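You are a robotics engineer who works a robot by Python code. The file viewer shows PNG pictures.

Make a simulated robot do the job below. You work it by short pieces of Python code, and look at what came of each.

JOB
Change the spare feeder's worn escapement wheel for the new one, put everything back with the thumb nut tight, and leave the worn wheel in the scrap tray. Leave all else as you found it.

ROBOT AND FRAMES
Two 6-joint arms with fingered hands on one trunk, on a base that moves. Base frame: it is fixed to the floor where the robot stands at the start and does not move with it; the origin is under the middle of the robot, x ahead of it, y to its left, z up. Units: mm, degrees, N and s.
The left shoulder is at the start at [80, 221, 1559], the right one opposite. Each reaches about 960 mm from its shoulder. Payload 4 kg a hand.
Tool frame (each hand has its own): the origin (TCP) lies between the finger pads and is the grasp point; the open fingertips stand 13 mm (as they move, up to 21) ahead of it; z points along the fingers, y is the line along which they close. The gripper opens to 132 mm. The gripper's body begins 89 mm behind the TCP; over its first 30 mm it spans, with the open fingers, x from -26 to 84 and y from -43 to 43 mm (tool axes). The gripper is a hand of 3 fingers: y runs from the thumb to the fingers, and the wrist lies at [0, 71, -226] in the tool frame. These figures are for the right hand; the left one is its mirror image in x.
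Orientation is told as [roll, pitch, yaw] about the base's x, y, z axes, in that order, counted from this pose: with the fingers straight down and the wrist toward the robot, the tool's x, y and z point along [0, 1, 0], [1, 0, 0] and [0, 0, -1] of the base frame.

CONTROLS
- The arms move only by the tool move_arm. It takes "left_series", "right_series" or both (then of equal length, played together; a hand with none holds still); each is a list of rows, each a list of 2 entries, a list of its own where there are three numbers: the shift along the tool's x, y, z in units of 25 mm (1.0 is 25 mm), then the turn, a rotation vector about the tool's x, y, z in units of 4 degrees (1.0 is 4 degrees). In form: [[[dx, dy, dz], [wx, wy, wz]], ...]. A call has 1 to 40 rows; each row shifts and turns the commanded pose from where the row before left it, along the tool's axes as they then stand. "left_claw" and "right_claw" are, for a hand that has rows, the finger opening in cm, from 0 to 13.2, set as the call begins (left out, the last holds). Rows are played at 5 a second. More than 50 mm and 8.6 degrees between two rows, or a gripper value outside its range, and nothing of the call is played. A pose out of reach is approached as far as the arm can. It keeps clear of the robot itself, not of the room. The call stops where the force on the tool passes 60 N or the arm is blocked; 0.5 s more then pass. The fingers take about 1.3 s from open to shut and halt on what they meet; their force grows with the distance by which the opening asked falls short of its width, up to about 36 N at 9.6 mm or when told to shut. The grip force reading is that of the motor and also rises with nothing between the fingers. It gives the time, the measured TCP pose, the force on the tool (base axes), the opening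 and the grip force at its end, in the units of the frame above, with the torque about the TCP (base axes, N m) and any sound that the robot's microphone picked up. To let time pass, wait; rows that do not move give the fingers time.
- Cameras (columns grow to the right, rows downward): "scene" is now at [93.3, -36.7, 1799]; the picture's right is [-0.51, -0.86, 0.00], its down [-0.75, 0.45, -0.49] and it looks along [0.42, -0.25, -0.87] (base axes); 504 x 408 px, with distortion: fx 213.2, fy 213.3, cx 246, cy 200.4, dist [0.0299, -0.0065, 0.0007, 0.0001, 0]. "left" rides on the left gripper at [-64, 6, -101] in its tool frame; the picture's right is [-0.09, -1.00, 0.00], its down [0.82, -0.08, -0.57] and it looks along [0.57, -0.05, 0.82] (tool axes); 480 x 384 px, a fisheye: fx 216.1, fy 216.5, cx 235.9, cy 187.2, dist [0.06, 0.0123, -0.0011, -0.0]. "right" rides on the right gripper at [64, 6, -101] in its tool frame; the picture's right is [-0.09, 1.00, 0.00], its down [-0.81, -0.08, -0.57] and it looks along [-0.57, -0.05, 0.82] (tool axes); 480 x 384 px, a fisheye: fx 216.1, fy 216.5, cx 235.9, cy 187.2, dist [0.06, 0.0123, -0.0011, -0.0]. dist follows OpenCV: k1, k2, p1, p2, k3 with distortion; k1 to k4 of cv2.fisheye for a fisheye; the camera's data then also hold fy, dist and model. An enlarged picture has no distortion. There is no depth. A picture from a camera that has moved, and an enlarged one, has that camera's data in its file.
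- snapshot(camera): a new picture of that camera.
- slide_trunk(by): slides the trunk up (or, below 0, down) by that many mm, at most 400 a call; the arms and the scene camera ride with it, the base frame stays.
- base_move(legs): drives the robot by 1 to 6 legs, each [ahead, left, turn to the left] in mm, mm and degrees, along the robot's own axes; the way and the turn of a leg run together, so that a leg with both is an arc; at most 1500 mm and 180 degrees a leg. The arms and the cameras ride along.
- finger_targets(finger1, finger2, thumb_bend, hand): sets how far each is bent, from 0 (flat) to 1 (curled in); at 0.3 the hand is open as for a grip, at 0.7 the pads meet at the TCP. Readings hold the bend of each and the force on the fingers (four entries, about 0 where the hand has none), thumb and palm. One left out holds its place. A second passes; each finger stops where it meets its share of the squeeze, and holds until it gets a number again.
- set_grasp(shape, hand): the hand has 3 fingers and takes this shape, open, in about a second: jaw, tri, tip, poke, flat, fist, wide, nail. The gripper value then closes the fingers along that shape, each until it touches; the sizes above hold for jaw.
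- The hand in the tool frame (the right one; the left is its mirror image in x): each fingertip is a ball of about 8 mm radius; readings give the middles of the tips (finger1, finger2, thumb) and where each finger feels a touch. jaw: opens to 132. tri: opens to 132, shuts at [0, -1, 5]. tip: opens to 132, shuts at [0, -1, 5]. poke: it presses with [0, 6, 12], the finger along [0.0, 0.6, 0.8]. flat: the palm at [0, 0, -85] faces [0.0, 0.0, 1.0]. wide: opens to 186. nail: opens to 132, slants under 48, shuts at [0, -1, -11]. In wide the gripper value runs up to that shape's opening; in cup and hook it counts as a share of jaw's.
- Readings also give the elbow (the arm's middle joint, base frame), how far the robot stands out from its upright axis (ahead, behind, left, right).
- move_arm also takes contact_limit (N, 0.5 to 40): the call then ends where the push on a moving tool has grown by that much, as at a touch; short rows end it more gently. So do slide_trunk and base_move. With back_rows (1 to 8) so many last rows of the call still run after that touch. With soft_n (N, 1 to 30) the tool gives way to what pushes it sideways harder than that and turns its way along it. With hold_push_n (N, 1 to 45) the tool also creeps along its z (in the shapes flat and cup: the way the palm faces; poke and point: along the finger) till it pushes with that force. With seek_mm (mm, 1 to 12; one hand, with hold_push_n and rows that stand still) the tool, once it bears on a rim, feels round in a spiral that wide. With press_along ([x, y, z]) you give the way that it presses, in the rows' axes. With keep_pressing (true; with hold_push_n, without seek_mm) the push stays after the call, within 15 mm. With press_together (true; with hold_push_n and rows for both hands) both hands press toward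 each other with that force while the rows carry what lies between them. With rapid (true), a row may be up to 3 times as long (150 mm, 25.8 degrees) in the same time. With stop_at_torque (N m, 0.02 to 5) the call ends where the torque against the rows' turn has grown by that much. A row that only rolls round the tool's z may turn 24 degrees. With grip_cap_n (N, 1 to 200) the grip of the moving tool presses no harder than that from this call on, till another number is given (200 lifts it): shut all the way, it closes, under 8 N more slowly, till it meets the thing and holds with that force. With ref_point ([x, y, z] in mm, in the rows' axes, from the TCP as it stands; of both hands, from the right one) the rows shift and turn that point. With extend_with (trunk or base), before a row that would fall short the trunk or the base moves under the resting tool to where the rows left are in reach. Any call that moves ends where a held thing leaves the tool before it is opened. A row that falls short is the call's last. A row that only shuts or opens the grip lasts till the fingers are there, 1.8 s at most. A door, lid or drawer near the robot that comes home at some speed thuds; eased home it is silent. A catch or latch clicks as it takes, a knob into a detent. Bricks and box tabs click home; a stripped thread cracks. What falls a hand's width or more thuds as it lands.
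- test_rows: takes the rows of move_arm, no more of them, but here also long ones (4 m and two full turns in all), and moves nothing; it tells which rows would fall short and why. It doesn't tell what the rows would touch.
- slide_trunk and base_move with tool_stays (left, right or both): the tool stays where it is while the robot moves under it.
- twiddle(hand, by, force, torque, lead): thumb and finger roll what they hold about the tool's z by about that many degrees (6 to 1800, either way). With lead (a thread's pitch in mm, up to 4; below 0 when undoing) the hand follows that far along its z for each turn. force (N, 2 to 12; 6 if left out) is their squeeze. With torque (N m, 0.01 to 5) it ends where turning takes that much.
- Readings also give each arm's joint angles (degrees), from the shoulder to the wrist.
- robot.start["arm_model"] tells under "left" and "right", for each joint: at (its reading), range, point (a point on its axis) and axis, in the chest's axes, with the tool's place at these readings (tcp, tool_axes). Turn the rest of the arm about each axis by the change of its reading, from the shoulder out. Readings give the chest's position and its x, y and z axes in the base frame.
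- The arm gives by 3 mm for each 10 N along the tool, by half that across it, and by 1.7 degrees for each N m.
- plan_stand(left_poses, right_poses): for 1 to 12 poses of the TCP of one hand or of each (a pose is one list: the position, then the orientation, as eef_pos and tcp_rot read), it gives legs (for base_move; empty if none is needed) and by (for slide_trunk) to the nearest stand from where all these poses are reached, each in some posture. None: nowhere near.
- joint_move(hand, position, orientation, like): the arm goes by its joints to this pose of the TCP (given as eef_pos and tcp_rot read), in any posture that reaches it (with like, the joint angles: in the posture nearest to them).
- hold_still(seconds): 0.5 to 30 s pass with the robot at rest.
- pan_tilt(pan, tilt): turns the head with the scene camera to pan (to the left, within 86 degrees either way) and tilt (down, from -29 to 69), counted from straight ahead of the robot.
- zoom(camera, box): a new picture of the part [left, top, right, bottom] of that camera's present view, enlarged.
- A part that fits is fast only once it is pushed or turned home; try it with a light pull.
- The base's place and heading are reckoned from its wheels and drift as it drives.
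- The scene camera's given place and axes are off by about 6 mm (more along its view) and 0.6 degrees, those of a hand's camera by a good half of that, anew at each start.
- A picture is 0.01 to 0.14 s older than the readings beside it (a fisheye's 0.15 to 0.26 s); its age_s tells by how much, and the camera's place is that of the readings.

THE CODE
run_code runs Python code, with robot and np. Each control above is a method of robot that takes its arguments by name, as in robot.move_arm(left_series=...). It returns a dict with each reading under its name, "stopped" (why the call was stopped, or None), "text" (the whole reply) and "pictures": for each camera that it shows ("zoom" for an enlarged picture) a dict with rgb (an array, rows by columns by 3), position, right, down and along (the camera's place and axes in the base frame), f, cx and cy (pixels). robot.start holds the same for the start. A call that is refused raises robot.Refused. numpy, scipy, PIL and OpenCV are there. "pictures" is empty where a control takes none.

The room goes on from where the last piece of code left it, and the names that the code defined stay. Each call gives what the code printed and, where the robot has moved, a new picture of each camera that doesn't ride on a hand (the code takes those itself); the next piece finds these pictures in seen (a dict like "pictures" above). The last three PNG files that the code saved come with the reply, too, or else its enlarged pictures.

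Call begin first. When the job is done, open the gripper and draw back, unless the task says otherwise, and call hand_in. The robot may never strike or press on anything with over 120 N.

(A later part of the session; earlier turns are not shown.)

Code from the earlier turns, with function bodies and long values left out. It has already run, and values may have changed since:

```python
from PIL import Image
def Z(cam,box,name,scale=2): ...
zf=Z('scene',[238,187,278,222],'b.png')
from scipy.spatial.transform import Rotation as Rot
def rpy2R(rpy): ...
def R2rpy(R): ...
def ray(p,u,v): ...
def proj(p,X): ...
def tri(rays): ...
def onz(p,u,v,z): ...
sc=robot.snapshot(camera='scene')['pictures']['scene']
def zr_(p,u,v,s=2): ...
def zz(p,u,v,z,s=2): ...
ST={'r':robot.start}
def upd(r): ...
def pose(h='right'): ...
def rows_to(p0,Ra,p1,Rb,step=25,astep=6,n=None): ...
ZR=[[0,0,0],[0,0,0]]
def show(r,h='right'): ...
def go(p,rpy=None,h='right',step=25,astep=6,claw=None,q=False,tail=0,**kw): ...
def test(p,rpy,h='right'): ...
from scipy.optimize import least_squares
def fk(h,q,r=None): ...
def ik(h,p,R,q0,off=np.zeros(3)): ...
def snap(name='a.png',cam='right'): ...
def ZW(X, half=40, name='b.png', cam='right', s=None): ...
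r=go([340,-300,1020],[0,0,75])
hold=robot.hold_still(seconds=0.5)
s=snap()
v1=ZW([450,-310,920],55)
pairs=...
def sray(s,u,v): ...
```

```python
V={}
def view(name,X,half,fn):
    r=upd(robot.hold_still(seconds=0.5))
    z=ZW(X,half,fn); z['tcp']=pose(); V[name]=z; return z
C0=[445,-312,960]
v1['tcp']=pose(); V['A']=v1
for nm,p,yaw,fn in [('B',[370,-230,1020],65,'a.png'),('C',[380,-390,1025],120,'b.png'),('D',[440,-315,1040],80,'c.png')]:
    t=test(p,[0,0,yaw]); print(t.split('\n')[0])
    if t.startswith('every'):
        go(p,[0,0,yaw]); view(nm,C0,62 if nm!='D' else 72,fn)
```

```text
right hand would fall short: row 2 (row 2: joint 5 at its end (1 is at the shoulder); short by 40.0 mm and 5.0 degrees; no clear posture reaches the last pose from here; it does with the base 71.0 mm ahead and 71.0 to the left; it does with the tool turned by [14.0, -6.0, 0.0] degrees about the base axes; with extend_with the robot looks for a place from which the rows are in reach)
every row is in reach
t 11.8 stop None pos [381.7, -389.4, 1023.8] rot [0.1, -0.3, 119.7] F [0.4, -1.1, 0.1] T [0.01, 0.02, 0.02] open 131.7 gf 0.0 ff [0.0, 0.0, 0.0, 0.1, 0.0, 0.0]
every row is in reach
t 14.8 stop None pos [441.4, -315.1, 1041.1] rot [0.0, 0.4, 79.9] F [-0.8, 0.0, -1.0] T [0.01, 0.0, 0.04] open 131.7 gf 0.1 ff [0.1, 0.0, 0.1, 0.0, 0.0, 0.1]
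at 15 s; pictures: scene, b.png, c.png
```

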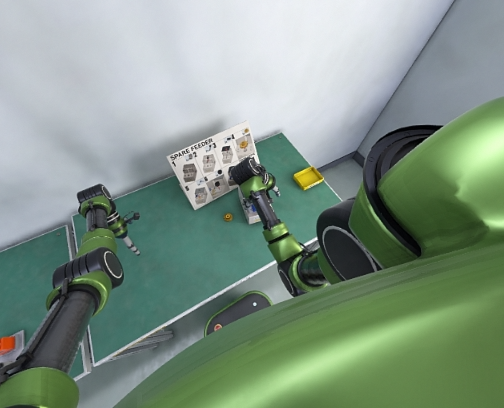

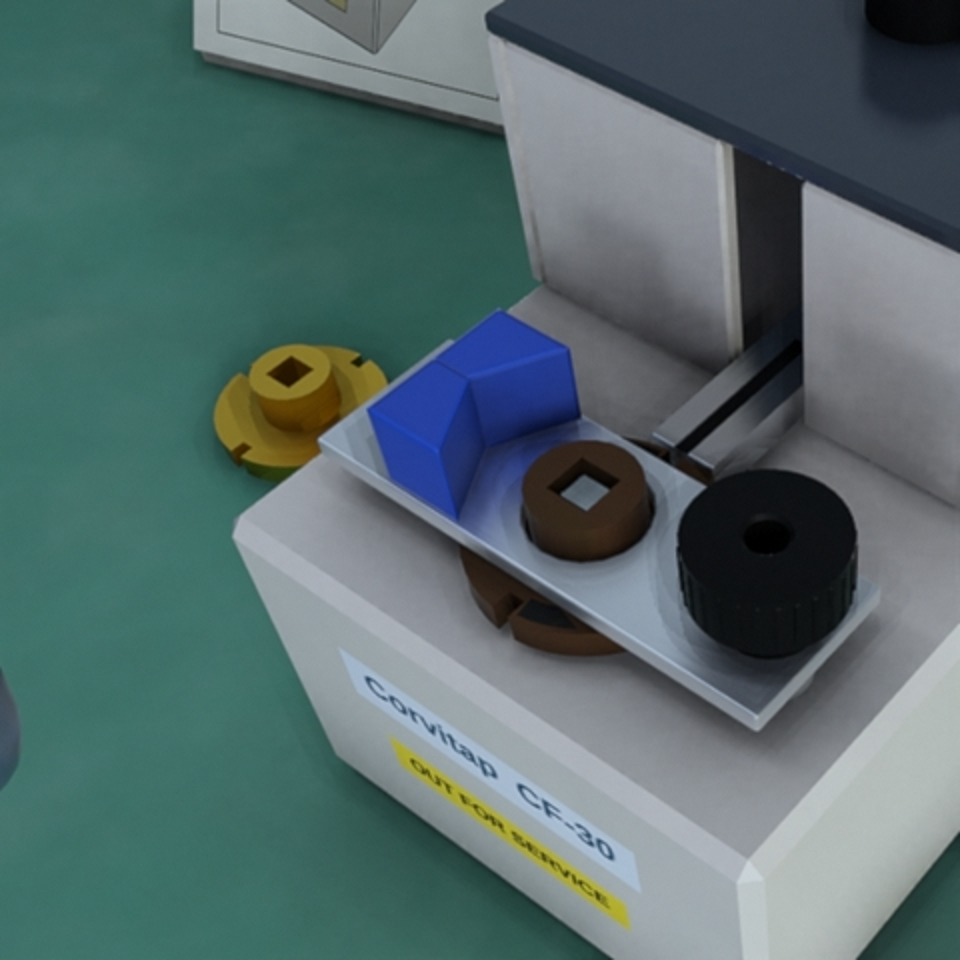

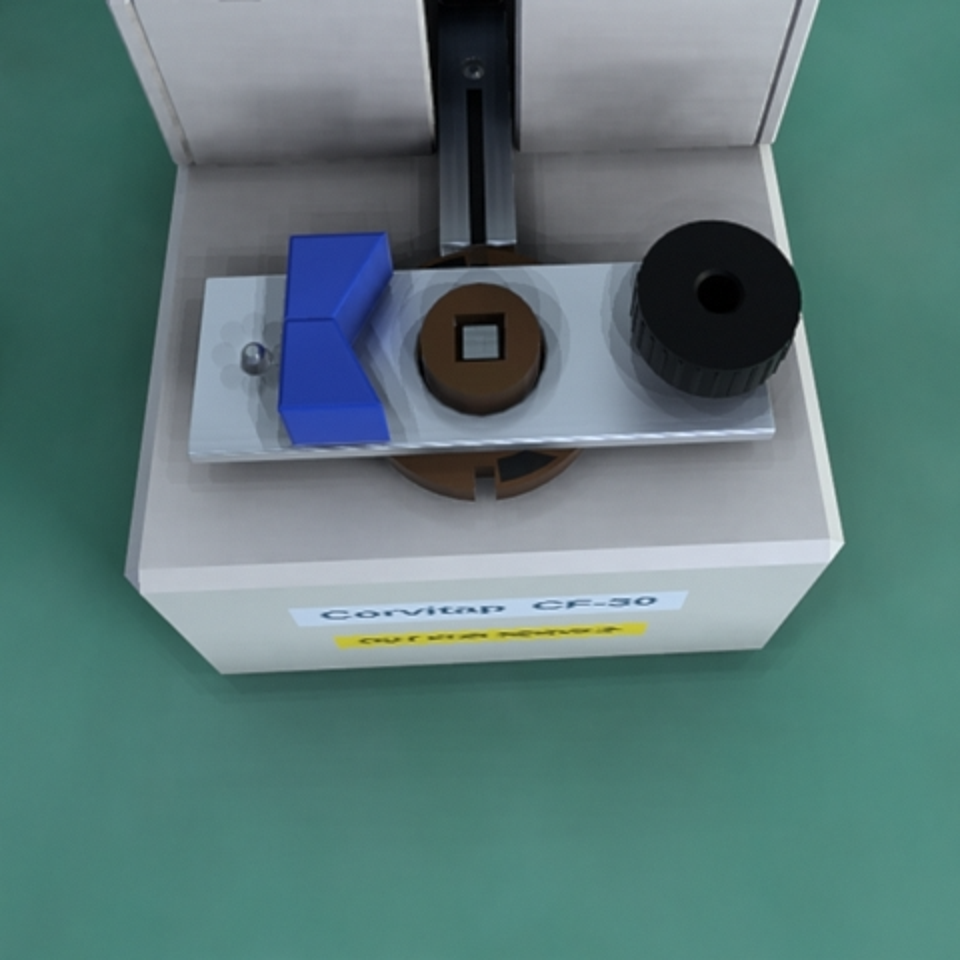

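```python
for nm,p,yaw,fn,hf in [('E',[410,-255,1025],85,'a.png',72),('F',[430,-335,1030],150,'b.png',72)]:
    t=test(p,[0,0,yaw]); print(t.split('\n')[0])
    if t.startswith('every'):
        go(p,[0,0,yaw]); view(nm,C0,hf,fn)
```

```text
every row is in reach
t 16.3 stop None pos [406.8, -254.9, 1024.7] rot [0.1, -0.2, 85.2] F [-0.3, 0.7, 0.9] T [-0.03, 0.0, 0.0] open 131.7 gf 0.1 ff [0.0, 0.0, 0.0, 0.0, 0.0, 0.1]
every row is in reach
t 19.7 stop None pos [431.4, -334.8, 1031.0] rot [0.1, 0.4, 150.0] F [-0.2, 0.7, -0.2] T [-0.02, 0.0, 0.03] open 131.7 gf 0.0 ff [0.1, 0.0, 0.0, 0.0, 0.1, 0.0]
at 20 s; pictures: scene, a.png, b.png
```

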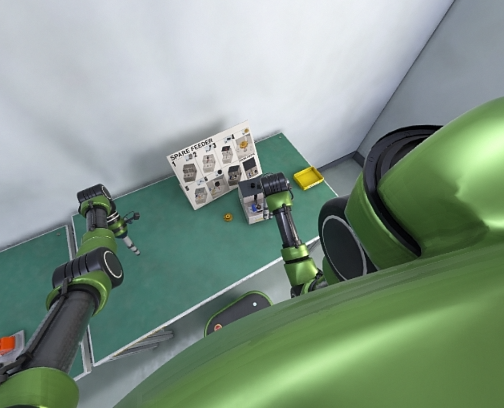

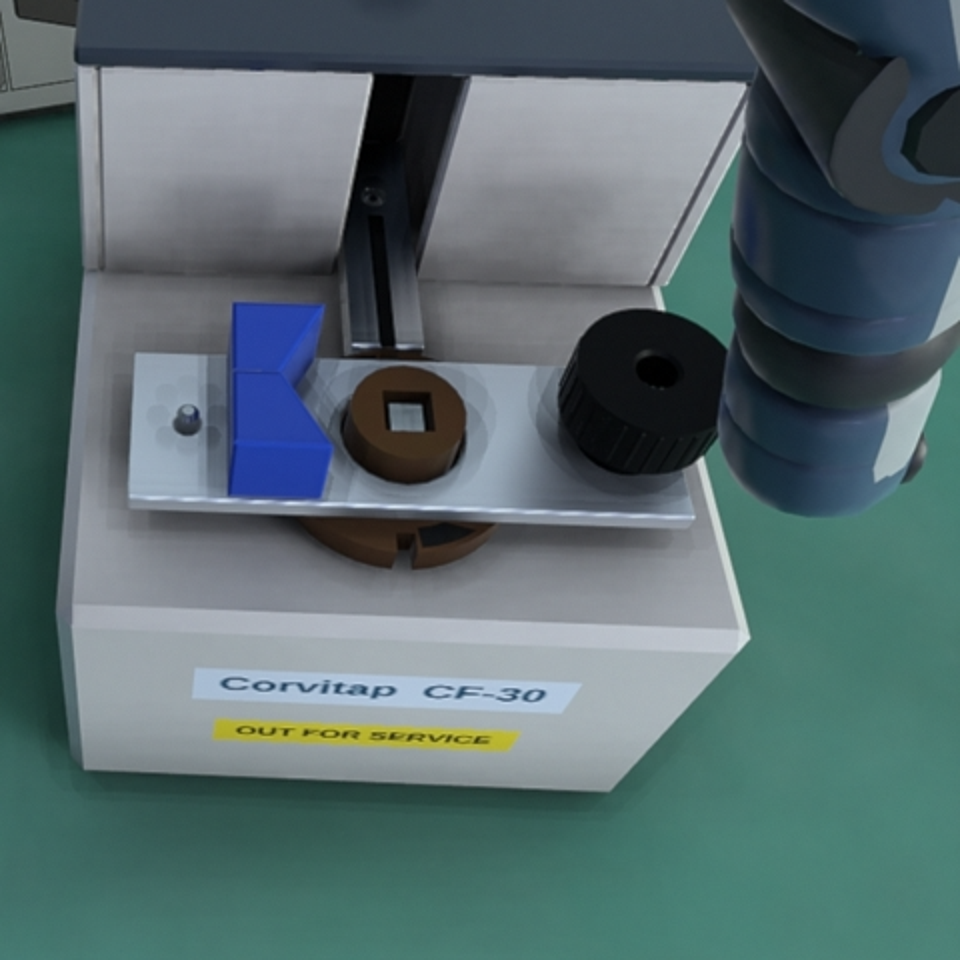

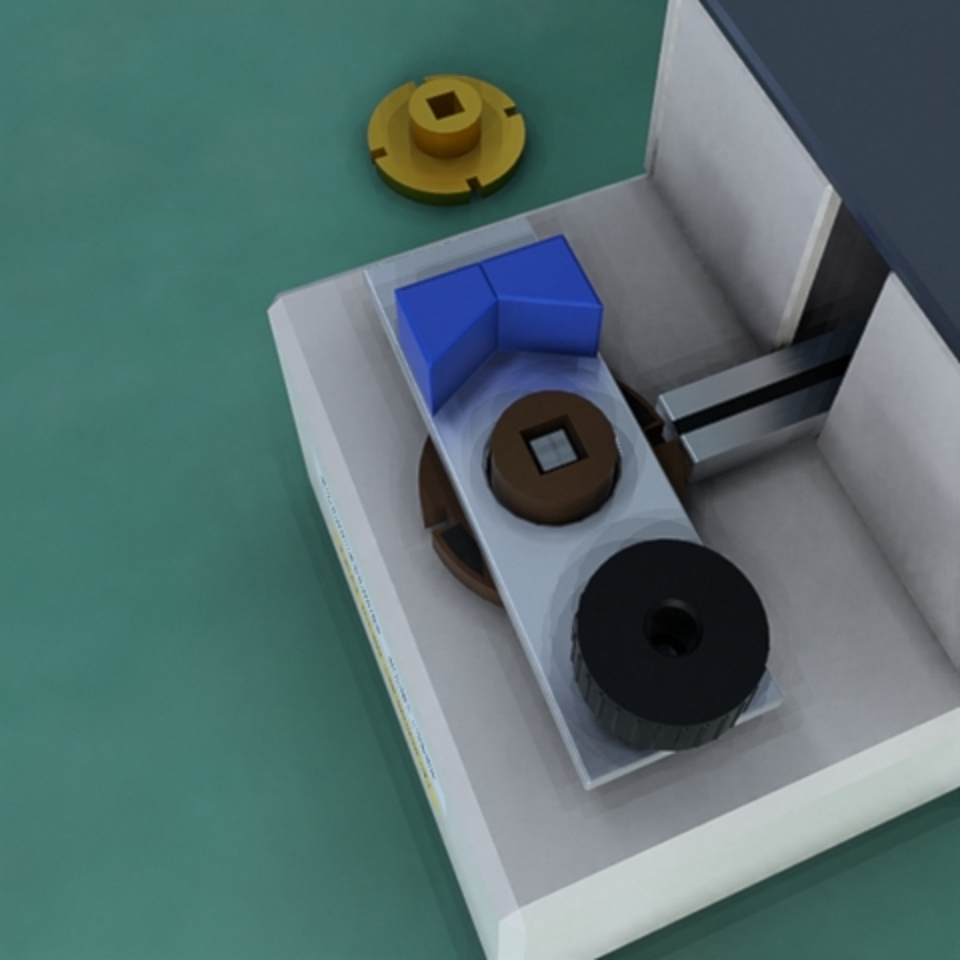

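```python
OBS={'A':dict(nut=(757,175),pin=(217,313),pFL=(148,413),pFR=(838,355),pBL=(156,262),bFL=(252,314),bFR=(370,307),bBL=(251,167),bBR=(365,158),bV=(309,235),hBL=(456,256),hBR=(514,253),hFL=(458,298),hFR=(517,294),lTL=(284,641),lTR=(759,592),lBL=(300,694),lBR=(757,646),botL=(215,845),botR=(878,770)),
'C':dict(nut=(768,534),pFL=(319,438),pFR=(757,717),pBR=(881,589),bFL=(369,410),bFR=(438,449),bBL=(499,310),bBR=(570,348),bV=(469,378),hBL=(583,457),hBR=(619,479),hFL=(548,488),hFR=(584,512),lTL=(339,648),lTR=(636,853),lBR=(641,893),new=(291,372)),
'D':dict(nut=(719,291),pin=(252,352),pFL=(190,453),pFR=(775,429),pBL=(206,278),bFL=(279,408),bFR=(381,404),bBL=(290,237),bBR=(387,233),bV=(333,319),hBL=(455,315),hBR=(505,313),hFL=(455,362),hFR=(506,360),lTL=(288,608),lTR=(688,590),botL=(222,673),botR=(762,648)),
'E':dict(nut=(660,369),pin=(188,411),pFL=(129,497),pFR=(694,516),pBL=(135,353),bFL=(234,443),bFR=(333,445),bBL=(233,303),bBR=(325,305),bV=(279,372),hBL=(383,391),hBR=(431,392),hFL=(386,431),hFR=(436,432),lTL=(194,668),lTR=(583,683),lBL=(192,699),lBR=(565,714),botL=(84,770),botR=(610,792)),
'F':dict(nut=(674,627),pFL=(364,270),pFR=(590,783),pBL=(526,216),pBR=(783,700),bFL=(396,291),bFR=(428,358),bBL=(563,236),bBR=(602,304),bV=(498,300),hBL=(567,413),hBR=(587,457),hFL=(520,431),hFR=(541,476),new=(445,105))}
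def corr(z,c):
    Rt=z['tcp'][1]; dR=Rt@Rot.from_rotvec(c[3:6],degrees=True).as_matrix()@Rt.T
    o=dict(z); o['position']=np.array(z['position'])+Rt@c[:3]
    for k in ('right','down','along'): o[k]=dR@np.array(z[k])
    return o
def p2(z,X): return (proj(z,X)+0.5)*2-0.5
def bundle(OBS,prior=True):
    names=sorted({k for o in OBS.values() for k in o})
    X0=np.array([tri([zr_(V[v],*o[k]) for v,o in OBS.items() if k in o])[0] for k in names])
    def f(x):
        c=x[:6];X=x[6:].reshape(-1,3);res=[]
        for v,o in OBS.items():
            z=corr(V[v],c); ks=list(o); res+=list((p2(z,X[[names.index(k) for k in ks]])-np.array([o[k] for k in ks])).ravel()/1.5)
        return np.r_[res,c[:3]/3,c[3:]/0.35]
    x0=np.r_[np.zeros(6),X0.ravel()]
    print('rms before',np.sqrt(np.mean(f(x0)**2))*1.5)
    s=least_squares(f,x0)
    print('rms after',np.sqrt(np.mean(s.fun**2))*1.5,'c',s.x[:6],'sd',np.sqrt(np.diag(np.linalg.inv(s.jac.T@s.jac)))[:6])
    return s.x[:6],dict(zip(names,s.x[6:].reshape(-1,3))),dict(zip(names,X0))
CC,P,P0=bundle(OBS)
for k in P: print(k,P[k],P0[k])
```

```text
rms before 6.723609075552318
rms after 2.292841829324515 c [ 5.5  -3.19 19.06 -0.26 -0.58  0.08] sd [0.31 0.47 2.72 0.12 0.11 0.05]
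bBL [ 480.09 -291.2   941.98] [ 480.25 -288.86  962.54]
bBR [ 476.5  -306.58  942.18] [ 476.8  -303.92  962.82]
bFL [ 451.39 -284.85  941.78] [ 452.09 -282.68  962.54]
bFR [ 447.84 -299.66  942.13] [ 448.62 -297.22  963.11]
bV [ 463.9  -295.42  941.72] [ 464.4  -293.02  962.42]
botL [ 441.75 -254.86  837.56] [ 444.79 -253.36  855.02]
botR [ 416.2  -366.88  837.26] [ 419.34 -365.37  855.41]
hBL [ 463.8  -314.8   932.22] [ 464.37 -312.07  953.01]
hBR [ 461.71 -322.78  932.29] [ 462.36 -319.91  953.15]
hFL [ 455.88 -312.86  931.75] [ 456.57 -310.2   952.62]
hFR [ 453.87 -320.93  931.75] [ 454.62 -318.13  952.68]
lBL [ 434.55 -276.23  882.09] [ 438.85 -274.75  898.47]
lBR [ 418.87 -344.31  882.47] [ 420.64 -341.74  902.99]
lTL [ 435.1  -276.33  895.31] [ 437.35 -274.44  914.74]
lTR [ 419.8  -344.47  894.73] [ 422.23 -342.02  914.66]
new [ 522.9  -188.29  856.9 ] [ 520.63 -188.08  877.05]
nut [ 450.44 -354.96  945.36] [ 451.48 -351.44  966.12]
pBL [ 485.01 -274.68  925.89] [ 484.69 -272.76  947.52]
pBR [ 461.65 -368.45  928.22] [ 460.65 -364.94  949.45]
pFL [ 454.3  -268.2   926.51] [ 454.84 -266.43  947.34]
pFR [ 433.3  -360.81  925.25] [ 434.55 -357.42  946.4 ]
pin [ 467.94 -280.87  928.82] [ 472.39 -279.1   945.7 ]
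at 20 s; pictures: none, as the robot has not moved
```

```python
def bundle(OBS,sp=0.5,sr=0.12,verbose=True):
    names=sorted({k for o in OBS.values() for k in o}); vs=list(OBS); nv=len(vs)
    X0=np.array([tri([zr_(V[v],*o[k]) for v,o in OBS.items() if k in o])[0] for k in names])
    def res_(x):
        c=x[:6];dv=x[6:6+6*nv].reshape(nv,6);X=x[6+6*nv:].reshape(-1,3);out={}
        for i,(v,o) in enumerate(OBS.items()):
            z=corr(V[v],c+dv[i]); ks=list(o); out[v]=(p2(z,X[[names.index(k) for k in ks]])-np.array([o[k] for k in ks]))
        return out
    def f(x):
        c=x[:6];dv=x[6:6+6*nv].reshape(nv,6)
        return np.r_[np.concatenate([a.ravel() for a in res_(x).values()])/1.2,c[:3]/2.5,c[3:]/0.3,dv[:,:3].ravel()/sp,dv[:,3:].ravel()/sr]
    x0=np.r_[np.zeros(6+6*nv),X0.ravel()]
    s=least_squares(f,x0,loss='soft_l1',f_scale=2)
    print('c',s.x[:6],'sd',np.sqrt(np.diag(np.linalg.inv(s.jac.T@s.jac)))[:6]); print(s.x[6:6+6*nv].reshape(nv,6))
    for v,a in res_(s.x).items(): print(v,round(float(np.sqrt((a**2).mean())),2),[(k,e.round(1).tolist()) for k,e in zip(OBS[v],a) if np.abs(e).max()>2.5])
    return s.x[:6],dict(zip(names,s.x[6+6*nv:].reshape(-1,3))),dict(zip(names,X0))
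CC,P,P0=bundle(OBS)
for k in P: print(k,P[k],P0[k])
for v in V: 
    p_,R_=V[v]['tcp']; print(v,R_.T@(V[v]['position']-p_),R_.T@V[v]['along'],V[v]['f'])
```

```text
c [ 3.87 -1.87  0.12  0.07  0.05  0.03] sd [1.05 0.9  2.5  0.19 0.18 0.23]
[[-0.36 -0.23 -0.1   0.07 -0.05 -0.01]
 [ 0.14  0.14  0.17 -0.07  0.01  0.03]
 [ 0.54  0.04 -0.43  0.03  0.03  0.03]
 [-0.12  0.25  0.72 -0.07  0.06 -0.04]
 [-0.03 -0.27 -0.26  0.05 -0.04 -0.01]]
A 1.03 [('bFR', [-0.8, -3.6])]
C 0.63 []
D 0.56 []
E 0.74 []
F 1.35 [('bFR', [1.0, 5.8])]
bBL [ 480.13 -290.67  958.58] [ 480.25 -288.86  962.54]
bBR [ 476.55 -306.08  958.87] [ 476.8  -303.92  962.82]
bFL [ 451.26 -284.37  958.68] [ 452.09 -282.68  962.54]
bFR [ 447.68 -299.3   959.18] [ 448.62 -297.22  963.11]
bV [ 463.86 -294.93  958.54] [ 464.4  -293.02  962.42]
botL [ 439.61 -254.95  856.32] [ 444.79 -253.36  855.02]
botR [ 414.36 -366.41  856.6 ] [ 419.34 -365.37  855.41]
hBL [ 463.77 -314.41  949.01] [ 464.37 -312.07  953.01]
hBR [ 461.69 -322.41  949.14] [ 462.36 -319.91  953.15]
hFL [ 455.79 -312.48  948.63] [ 456.57 -310.2   952.62]
hFR [ 453.8  -320.57  948.67] [ 454.62 -318.13  952.68]
lBL [ 434.13 -276.13  898.97] [ 438.85 -274.75  898.47]
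lBR [ 418.32 -344.31  899.71] [ 420.64 -341.74  902.99]
lTL [ 434.34 -276.13  912.36] [ 437.35 -274.44  914.74]
lTR [ 419.02 -344.35  912.37] [ 422.23 -342.02  914.66]
new [ 526.87 -182.66  865.34] [ 520.63 -188.08  877.05]
nut [ 450.5  -354.58  962.55] [ 451.48 -351.44  966.12]
pBL [ 485.04 -274.22  942.36] [ 484.69 -272.76  947.52]
pBR [ 462.96 -367.82  943.03] [ 460.65 -364.94  949.45]
pFL [ 454.11 -267.76  943.13] [ 454.84 -266.43  947.34]
pFR [ 433.17 -360.64  942.51] [ 434.55 -357.42  946.4 ]
pin [ 467.39 -280.44  946.06] [ 472.39 -279.1   945.7 ]
A [  64.87    5.23 -101.74] [-0.57 -0.05  0.82] 886.1
C [  63.75    5.06 -103.18] [-0.57 -0.05  0.82] 750.6
D [  63.26    4.48 -101.73] [-0.57 -0.05  0.82] 627.4
E [  62.57    5.63 -102.15] [-0.57 -0.06  0.82] 633.4
F [  64.56    5.66 -101.93] [-0.57 -0.05  0.82] 656.1
at 20 s; pictures: none, as the robot has not moved
```

```python
YAW=77.3
r=go([400,-345,1025],[0,0,YAW])
r=upd(robot.set_grasp(shape='tip',hand='right')); print(r['text'])
r=upd(robot.move_arm(right_series=[ZR]*3,right_claw=2.6)); show(r); print(r['right_fingertips'],r['right_bend'])
upd(robot.hold_still(seconds=0.5))
s=snap('a.png')
p_,R_=pose()
z=ZW(p_,70,'b.png'); z['tcp']=pose()
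tips=[p_+R_@np.array(t) for t in ST['r']['right_fingertips']]
print(p2(z,tips),p2(corr(z,CC),tips))
```

```text
t 23.3 stop None pos [399.5, -346.2, 1025.2] rot [0.2, 0.1, 77.4] F [0.1, 0.1, -1.0] T [-0.02, -0.04, -0.02] open 131.7 gf 0.0 ff [0.0, 0.0, 0.0, 0.0, 0.0, 0.0]
t: 24.2
left_eef_pos: [600.6, 221.2, 962.7]
left_tcp_rot: [0.1, 0.1, 0.0]
left_ft_force: [0.5, 0.1, 0.6]
left_torque: [0.01, -0.03, 0.0]
left_opening: 132.1
left_finger_force: 0.1
left_shape: jaw
left_bend: [0.3, 0.3, 0.3]
left_finger forces: [0.0, 0.0, 0.0, 0.1, 0.1, 0.0]
left_fingertips: [[-12.4, 74.1, 4.9], [12.1, 74.0, 5.2], [-0.7, -75.2, 3.8]]
left_joint angles: [0.0, 39.3, 0.0, 36.3, 0.0, -115.5, 0.0]
left_elbow: [349.8, 218.1, 1312.0]
right_eef_pos: [399.5, -346.2, 1025.1]
right_tcp_rot: [0.3, 0.1, 77.4]
right_ft_force: [-0.3, 0.7, -0.4]
right_torque: [0.0, 0.02, 0.01]
right_opening: 131.7
right_finger_force: 0.0
right_shape: tip
right_bend: [0.3, 0.3, 0.3]
right_finger forces: [0.1, 0.1, 0.0, 0.0, 0.1, 0.0]
right_fingertips: [[12.7, 74.5, 5.2], [-12.1, 74.0, 4.6], [0.1, -74.8, 4.1]]
right_joint angles: [9.6, -6.2, 0.0, 110.9, -41.3, -103.2, -97.4]
right_elbow: [76.4, -218.6, 1202.3]
trunk travel left (down, up): [-831.0, 9.0]
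robot x, y, heading: [-0.1, 3.6, 0.1]
stands out: [726.0, 290.0, 292.0, 432.0]
chest position: [4.3, -0.6, 1578.8]
chest axes: [[1.0, 0.0, -0.0025], [0.0, 1.0, 0.0001], [0.0025, -0.0001, 1.0]]
head pan, tilt: [-30.6, 60.8]
t 26.7 stop None pos [399.5, -346.2, 1025.1] rot [0.3, 0.1, 77.4] F [0.5, 0.1, 0.5] T [0.01, 0.03, -0.01] open 25.6 gf 0.1 ff [0.0, 0.0, 0.0, 0.1, 0.0, 0.0]
[[12.3, 21.5, 4.5], [-11.1, 20.7, 4.7], [-0.3, -21.5, 4.0]] [0.63, 0.63, 0.62]
[[233.18 642.63]
 [244.03 415.02]
 [714.6  472.79]] [[209.23 601.45]
 [222.22 381.49]
 [684.56 437.27]]
at 27 s; pictures: scene, a.png, b.png
```

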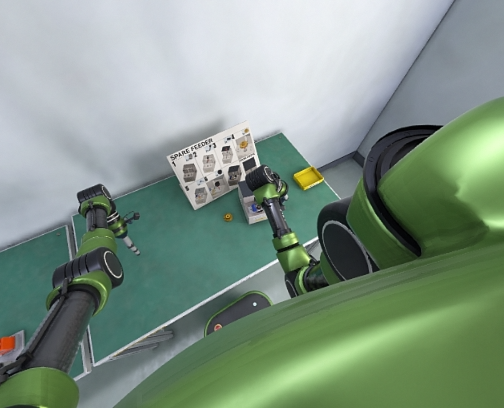

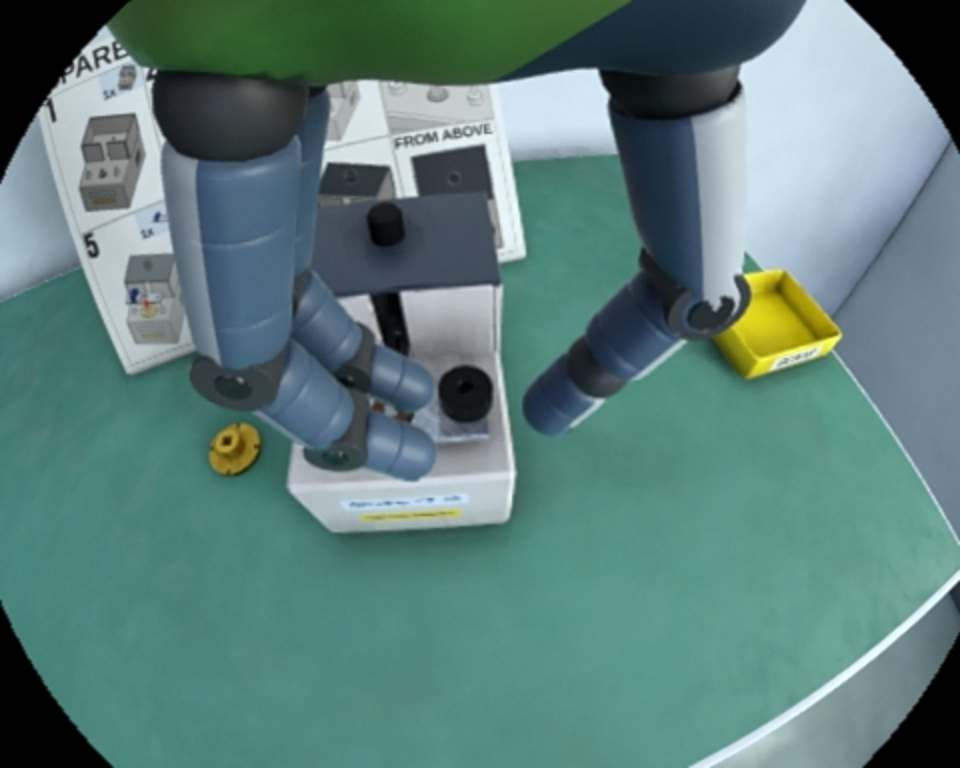

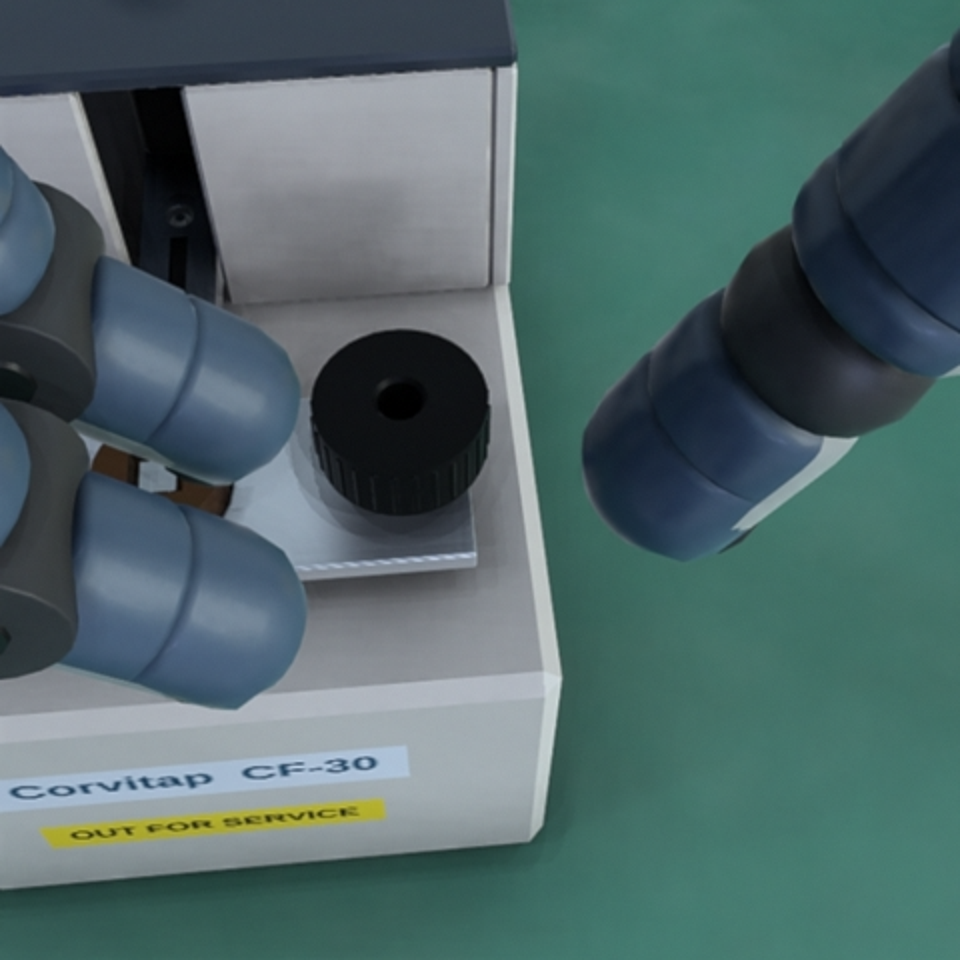

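```python
V['G']=z
a=np.radians(YAW); UL=np.array([np.cos(a),np.sin(a),0]); UF=np.array([np.sin(a),-np.cos(a),0])  # left along plate, forward (to hopper)
HUB=np.mean([P[k] for k in ('hBL','hBR','hFL','hFR')],0)
def loc(X): d=np.array(X)-HUB; return np.array([d@UF,d@UL,X[2]])
def wl(f,l,z): X=HUB+f*UF+l*UL; X[2]=z; return X
def T(**kw): 
    X,e=tri([zr_(corr(V[v],CC),*uv) for v,uv in kw.items()]); return X,e
def ON(v,u,w,z): return zz(corr(V[v] if isinstance(v,str) else v,CC),u,w,z)
print('HUB',HUB)
for k in P: print(k,loc(P[k]))
print('nut G',loc(ON('G',400,398,962.5)))
print('nut dia',np.linalg.norm(ON('G',311,408,962.5)-ON('G',489,404,962.5)),np.linalg.norm(ON('D',637,290,962.5)-ON('D',801,300,962.5)))
print('hub dia',np.linalg.norm(ON('D',420,338,949)-ON('D',541,338,949)))
X,e=T(C=(487,15),E=(76,58)); print('lidFL',loc(X),e)
X,e=T(D=(190,163),E=(100,270),C=(541,283),F=(652,177)); print('wall base L',loc(X),e)
X,e=T(D=(475,500),E=(393,568),A=(494,473)); print('wheel bottom notch',loc(X),e)
X,e=T(D=(440,246),E=(352,346),A=(440,230),C=(654,433),F=(657,398)); print('rail tip L top',loc(X),e)
X,e=T(C=(291,372),F=(445,105)); print('new',X,e)
s_=corr(dict(s,tcp=z['tcp']),CC)
print(tri([sray(s_,230,440),zr_(corr(V['C'],CC),291,372),zr_(corr(V['F'],CC),445,105)]))
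```

```text
HUB [ 458.76 -317.47  948.86]
bBL [ 14.95  30.84 958.58]
bBR [ 14.85  15.02 958.87]
bFL [-14.59  30.64 958.68]
bFR [-14.81  15.28 959.18]
bV [  0.02  23.11 958.54]
botL [-32.43  56.77 856.32]
botR [-32.55 -57.5  856.6 ]
hBL [  4.21   4.09 949.01]
hBR [  3.94  -4.18 949.14]
hFL [ -3.99   4.21 948.63]
hFR [ -4.16  -4.12 948.67]
lBL [-33.11  34.91 898.97]
lBR [-33.55 -35.07 899.71]
lTL [-32.91  34.95 912.36]
lTR [-32.86 -34.96 912.37]
new [ 36.8  146.48 865.34]
nut [  0.1  -38.02 962.55]
pBL [ 16.12  47.96 942.36]
pBR [ 15.16 -48.2  943.03]
pFL [-15.47  47.47 943.13]
pFR [-15.48 -47.75 942.51]
pin [  0.28  38.02 946.06]
nut G [ -2.16 -37.11 962.5 ]
nut dia 25.713907153018585 25.712243524072985
hub dia 19.97769491350365
lidFL [ 47.63  58.84 985.24] [0.32, 0.32]
wall base L [ 46.7   55.7  931.63] [0.59, 0.34, 0.36, 0.73]
wheel bottom notch [-21.07   1.65 931.25] [0.33, 1.1, 1.02]
rail tip L top [ 23.18   6.62 937.81] [0.55, 0.8, 0.79, 0.68, 0.89]
new [ 524.46 -185.77  868.77] [0.24, 0.24]
(array([ 523.07, -186.87,  869.01]), [2.2, 0.95, 1.3])
at 27 s; pictures: none, as the robot has not moved
```

```python
go([380,-460,1010],[0,0,90],q=True)
go([380,-460,885],[0,0,90])
r=go([380,-460,860],[0,0,90],step=1.5,contact_limit=2.0); print(r['text'])
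```

```text
t 30.3 stop None pos [381.8, -459.4, 885.1] rot [-0.2, -0.3, 89.9] F [-0.3, -0.2, 0.6] T [0.01, 0.0, 0.0] open 25.6 gf 0.0 ff [0.1, 0.1, 0.0, 0.0, 0.0, 0.0]
t 34.0 stop stopped in row 16 (right hand): the force on the tool changed by as much as was asked; the commanded pose now lies on the row's line, as far along as the tool got pos [380.7, -459.0, 864.1] rot [0.1, 0.2, 90.4] F [0.1, -0.5, 0.0] T [-0.01, 0.0, 0.0] open 26.0 gf 0.0 ff [0.0, 0.1, 0.1, 0.0, 0.2, 0.0]
t: 34.0
left_eef_pos: [599.6, 219.9, 962.2]
left_tcp_rot: [0.1, 0.1, 0.0]
left_ft_force: [0.8, -0.2, -0.3]
left_torque: [-0.01, -0.01, -0.02]
left_opening: 132.1
left_finger_force: 0.0
left_shape: jaw
left_bend: [0.3, 0.3, 0.3]
left_finger forces: [0.1, 0.1, 0.0, 0.0, 0.0, 0.0]
left_fingertips: [[-12.4, 74.1, 4.9], [12.1, 74.0, 5.2], [-0.7, -75.2, 3.8]]
left_joint angles: [0.0, 39.3, 0.0, 36.2, 0.0, -115.5, 0.0]
left_elbow: [349.8, 218.1, 1312.0]
right_eef_pos: [380.7, -459.0, 864.1]
right_tcp_rot: [0.1, 0.2, 90.4]
right_ft_force: [0.1, -0.5, 0.0]
right_torque: [-0.01, 0.0, 0.0]
right_opening: 26.0
right_finger_force: 0.0
right_shape: tip
right_bend: [0.62, 0.62, 0.62]
right_finger forces: [0.0, 0.1, 0.1, 0.0, 0.2, 0.0]
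right_fingertips: [[12.3, 21.5, 4.5], [-11.1, 20.7, 4.7], [-0.3, -21.5, 4.0]]
right_joint angles: [29.2, -3.4, 0.0, 80.9, -39.7, -61.6, -105.0]
right_elbow: [91.2, -229.2, 1201.2]
right joints allow a turn about the tool's z of: [300.0, -40.0]
trunk travel left (down, up): [-831.0, 9.0]
robot x, y, heading: [-0.1, 3.6, 0.1]
stands out: [727.0, 290.0, 292.0, 524.0]
chest position: [4.4, -1.1, 1578.4]
chest axes: [[1.0, 0.0, -0.0027], [0.0, 1.0, 0.0005], [0.0027, -0.0005, 1.0]]
head pan, tilt: [-30.6, 60.8]
stopped in row 16 (right hand): the force on the tool changed by as much as was asked; the commanded pose now lies on the row's line, as far along as the tool got
at 34 s; pictures: scene
```

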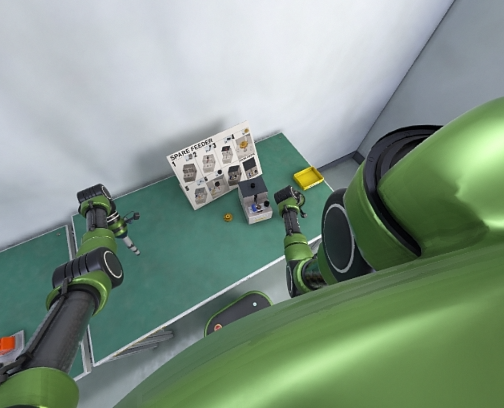

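```python
r=upd(robot.move_arm(right_series=[ZR]*10,hold_push_n=3)); show(r); print(r['right_fingertips'])
z=ZW(pose()[0],70,'b.png')
r=go(pose()[0]+[0,0,30])
```

```text
t 36.2 stop None pos [380.4, -459.2, 864.1] rot [0.1, 0.1, 90.4] F [-0.8, -0.3, 2.3] T [0.05, 0.04, 0.03] open 26.9 gf 0.1 ff [1.0, 0.6, 0.0, 0.1, 0.1, 0.0]
[[12.3, 21.5, 4.5], [-12.0, 21.4, 5.2], [-0.3, -21.5, 4.0]]
t 37.1 stop None pos [381.1, -459.6, 894.1] rot [0.1, 0.2, 90.4] F [0.4, 0.6, 0.2] T [0.02, 0.02, -0.01] open 27.0 gf 0.1 ff [0.1, 0.0, 0.0, 0.0, 0.0, 0.0]
at 37 s; pictures: scene, b.png
```

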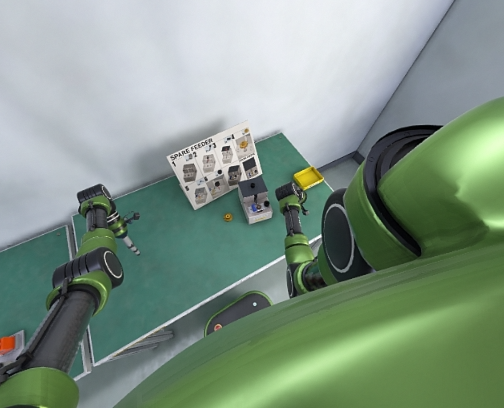

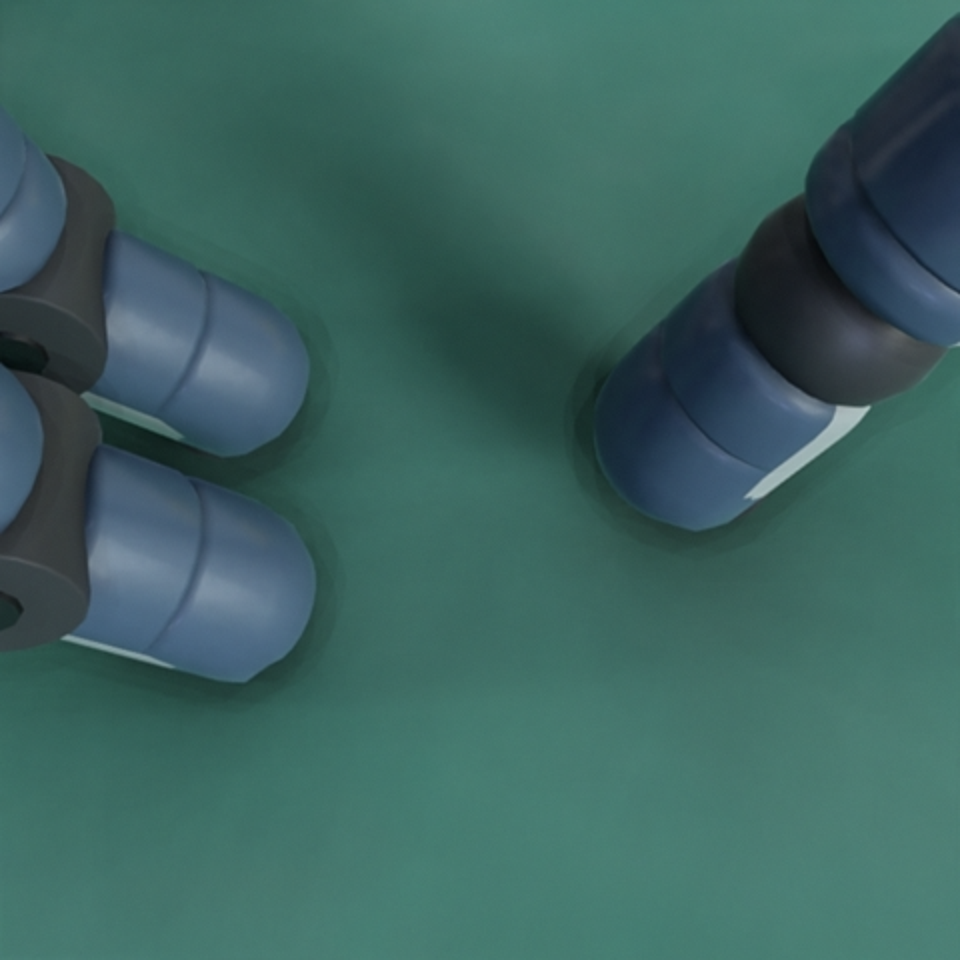

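```python
TAB=851.3
def ty(yaw): return rpy2R([0,0,yaw])[:,1]
def tx(yaw): return rpy2R([0,0,yaw])[:,0]
NUT=P['nut'].copy()
def at(X,z,yaw,oy=2.0,ox=0.0):
    p=np.array(X,float)-oy*ty(yaw)-ox*tx(yaw); p[2]=z; return p
def fine(p,yaw,n=2,tol=0.5,**kw):
    for i in range(n):
        p0,Ra=pose(); Rb=rpy2R([0,0,yaw])
        if np.linalg.norm(p0-p)<tol and np.linalg.norm(Rot.from_matrix(Ra.T@Rb).as_rotvec(degrees=True))<0.4: break
        r=go(p,[0,0,yaw],q=True,step=8,tail=2,**kw)
        if r['stopped']: break
    show(ST['r'])
def look(X=None,half=60,fn='b.png'):
    upd(robot.hold_still(seconds=0.5))
    z=ZW(pose()[0] if X is None else X,half,fn); z['tcp']=pose(); return z
def intool(X):
    p_,R_=pose(); return R_.T@(np.array(X)-p_)
go([390,-450,1005],[0,0,90],q=True,claw=4.4)
go(at(NUT,1005,90),[0,0,90],q=True)
fine(at(NUT,982,90),90)
z=look(NUT); print(p2(corr(z,CC),NUT), ST['r']['right_fingertips'])
```

```text
t 42.1 stop None pos [452.4, -355.3, 979.9] rot [-0.2, -0.2, 90.3] F [-0.1, -0.4, 0.5] T [-0.02, -0.01, 0.0] open 44.1 gf 0.1 ff [0.1, 0.0, 0.0, 0.1, 0.0, 0.1]
[[443.48 413.72]] [[11.6, 28.8, 5.4], [-12.5, 29.7, 5.0], [-0.2, -30.7, 3.8]]
at 43 s; pictures: scene, b.png
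```

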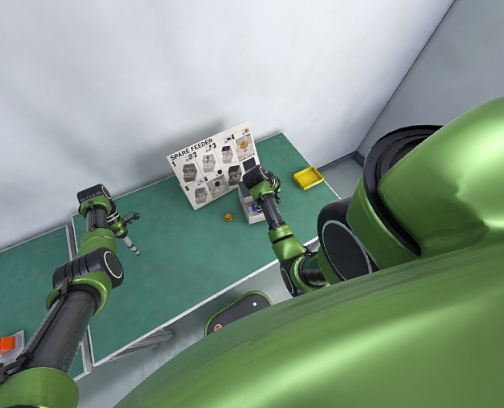

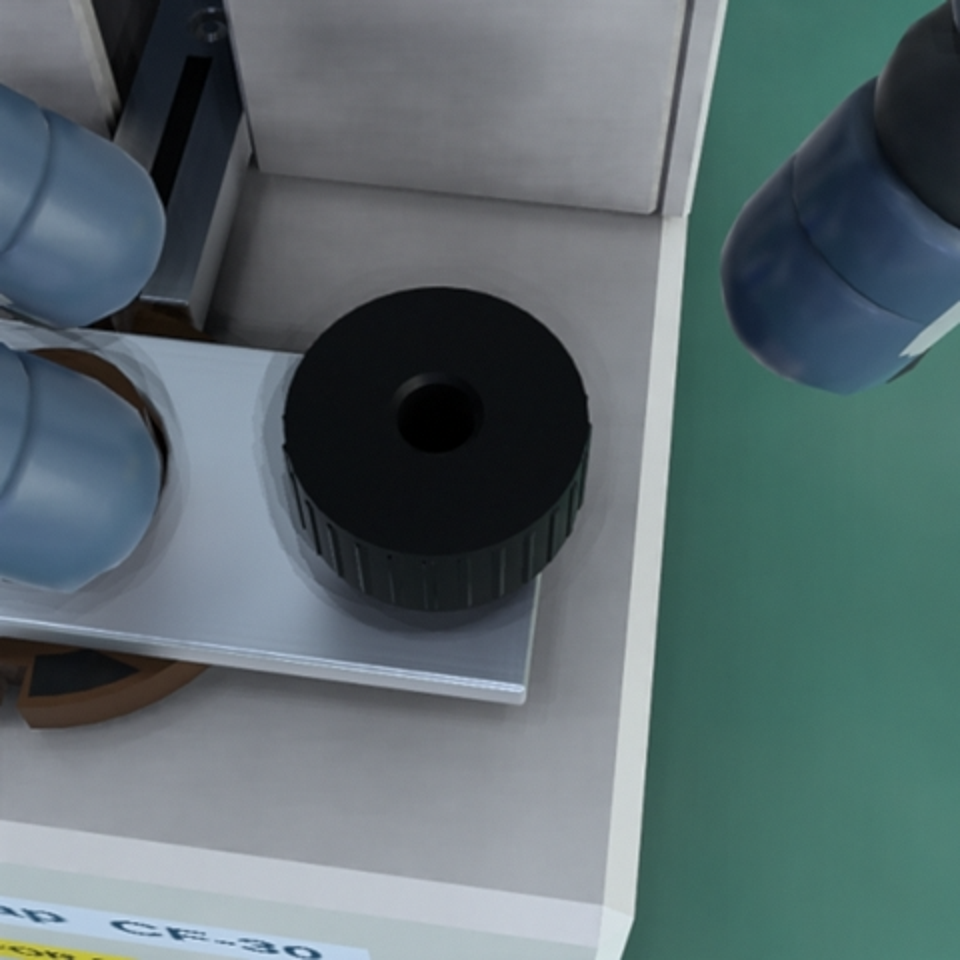

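```python
def fine(p,yaw,n=4,tol=0.45,gain=0.7,verbose=False,**kw):
    p=np.array(p,float); Rb=rpy2R([0,0,yaw]) if np.ndim(yaw)==0 else rpy2R(yaw)
    for i in range(n):
        p0,Ra=pose(); e=p-p0; rv=Rot.from_matrix(Ra.T@Rb).as_rotvec(degrees=True)
        if np.abs(e).max()<tol and np.linalg.norm(rv)<0.4: break
        g=gain if np.linalg.norm(e)<3.5 and np.linalg.norm(rv)<2 else 1.0
        r=go(p0+g*e,Ra@Rot.from_rotvec(rv*g,degrees=True).as_matrix(),q=True,step=6,tail=2,**kw)
        if verbose: print('  err',pose()[0]-p)
        if r['stopped']: break
    show(ST['r'])
fine(at(NUT,975,90),90,verbose=True)
fine(at(NUT,962,90),90,verbose=True,contact_limit=4)
z=look(NUT); print(p2(corr(z,CC),NUT), intool(ON(z,480,480,962.5)))
snap('a.png');
```

```text
err [-0.5   0.18  1.3 ]
  err [-0.1  -1.02  1.  ]
  err [-0.9  -0.72 -1.  ]
  err [-0.   -0.02 -0.8 ]
t 45.4 stop None pos [450.5, -356.6, 974.2] rot [-0.3, 0.1, 89.9] F [-0.1, -0.1, 0.0] T [0.0, -0.01, 0.01] open 44.1 gf 0.1 ff [0.1, 0.1, 0.0, 0.1, 0.0, 0.1]
  err [-0.3  -0.02  1.2 ]
  err [-0.1   0.38  1.2 ]
  err [-0.2  -0.12  0.6 ]
  err [-0.   -0.42  0.6 ]
t 49.3 stop None pos [450.5, -357.0, 962.6] rot [-0.1, -0.1, 89.9] F [-1.7, 0.2, 6.4] T [0.19, -0.02, 0.05] open 43.9 gf 0.1 ff [0.1, 6.8, 0.0, 0.0, 0.0, 0.1]
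[[450.19 425.58]] [4.96 0.7  0.09]
at 50 s; pictures: scene, b.png, a.png
```

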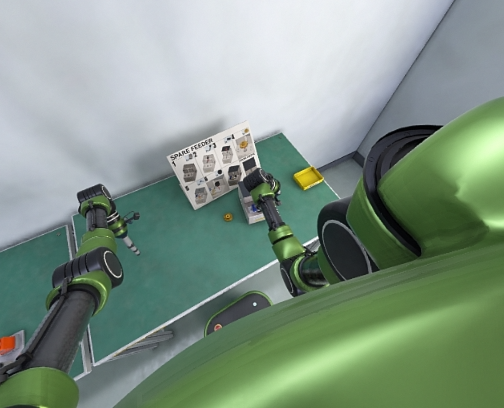

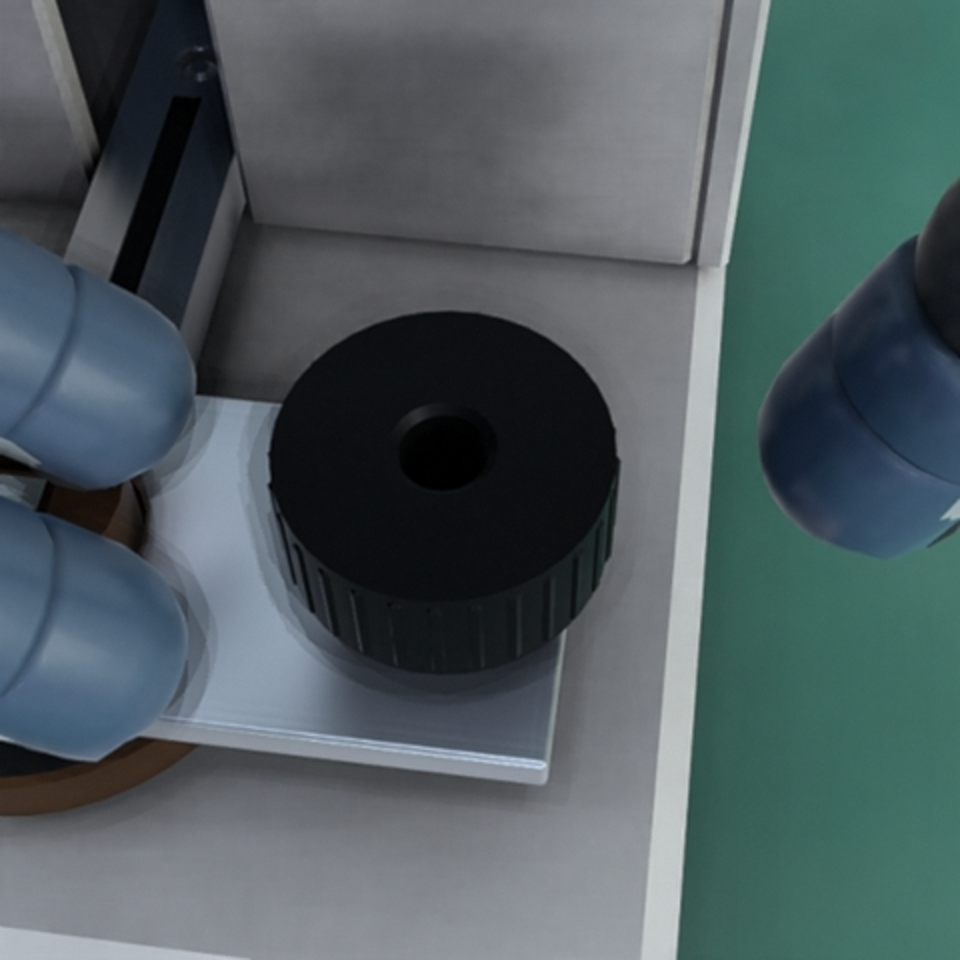

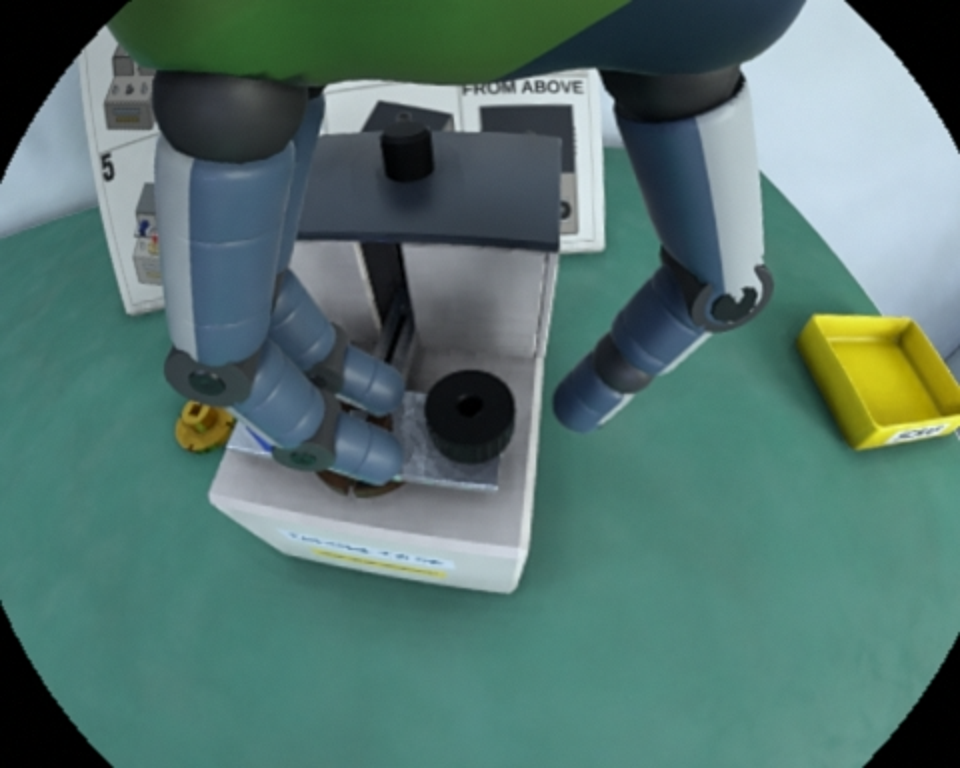

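```python
go(pose()[0]+[0,0,3.0],tail=2)
r=upd(robot.move_arm(right_series=[ZR]*3,right_claw=3.2)); show(r)
fine(at(NUT,962,100),100,verbose=True,contact_limit=3,n=3)
z=look(NUT); print(p2(corr(z,CC),NUT))
```

```text
t 50.7 stop None pos [449.5, -357.1, 965.6] rot [0.0, 0.0, 90.0] F [0.5, -0.5, 2.6] T [0.05, -0.04, 0.0] open 43.4 gf 0.0 ff [0.0, 1.7, 0.0, 0.0, 0.0, 0.0]
t 51.9 stop None pos [449.2, -357.0, 965.1] rot [0.0, 0.1, 90.0] F [0.5, 0.1, -0.5] T [0.01, 0.03, 0.02] open 31.0 gf 0.1 ff [0.0, 0.0, 0.0, 0.0, 0.1, 0.0]
  err [ 1.35  0.15 -1.  ]
  err [ 1.45  0.25 -1.  ]
  err [-0.45  0.05 -0.5 ]
t 54.5 stop None pos [450.4, -356.5, 961.5] rot [0.1, -0.1, 100.1] F [0.7, 0.5, 0.4] T [0.02, 0.0, 0.01] open 31.3 gf 0.1 ff [0.0, 0.0, 0.0, 0.0, 0.1, 0.0]
[[442.01 426.82]]
at 55 s; pictures: scene, b.png
```

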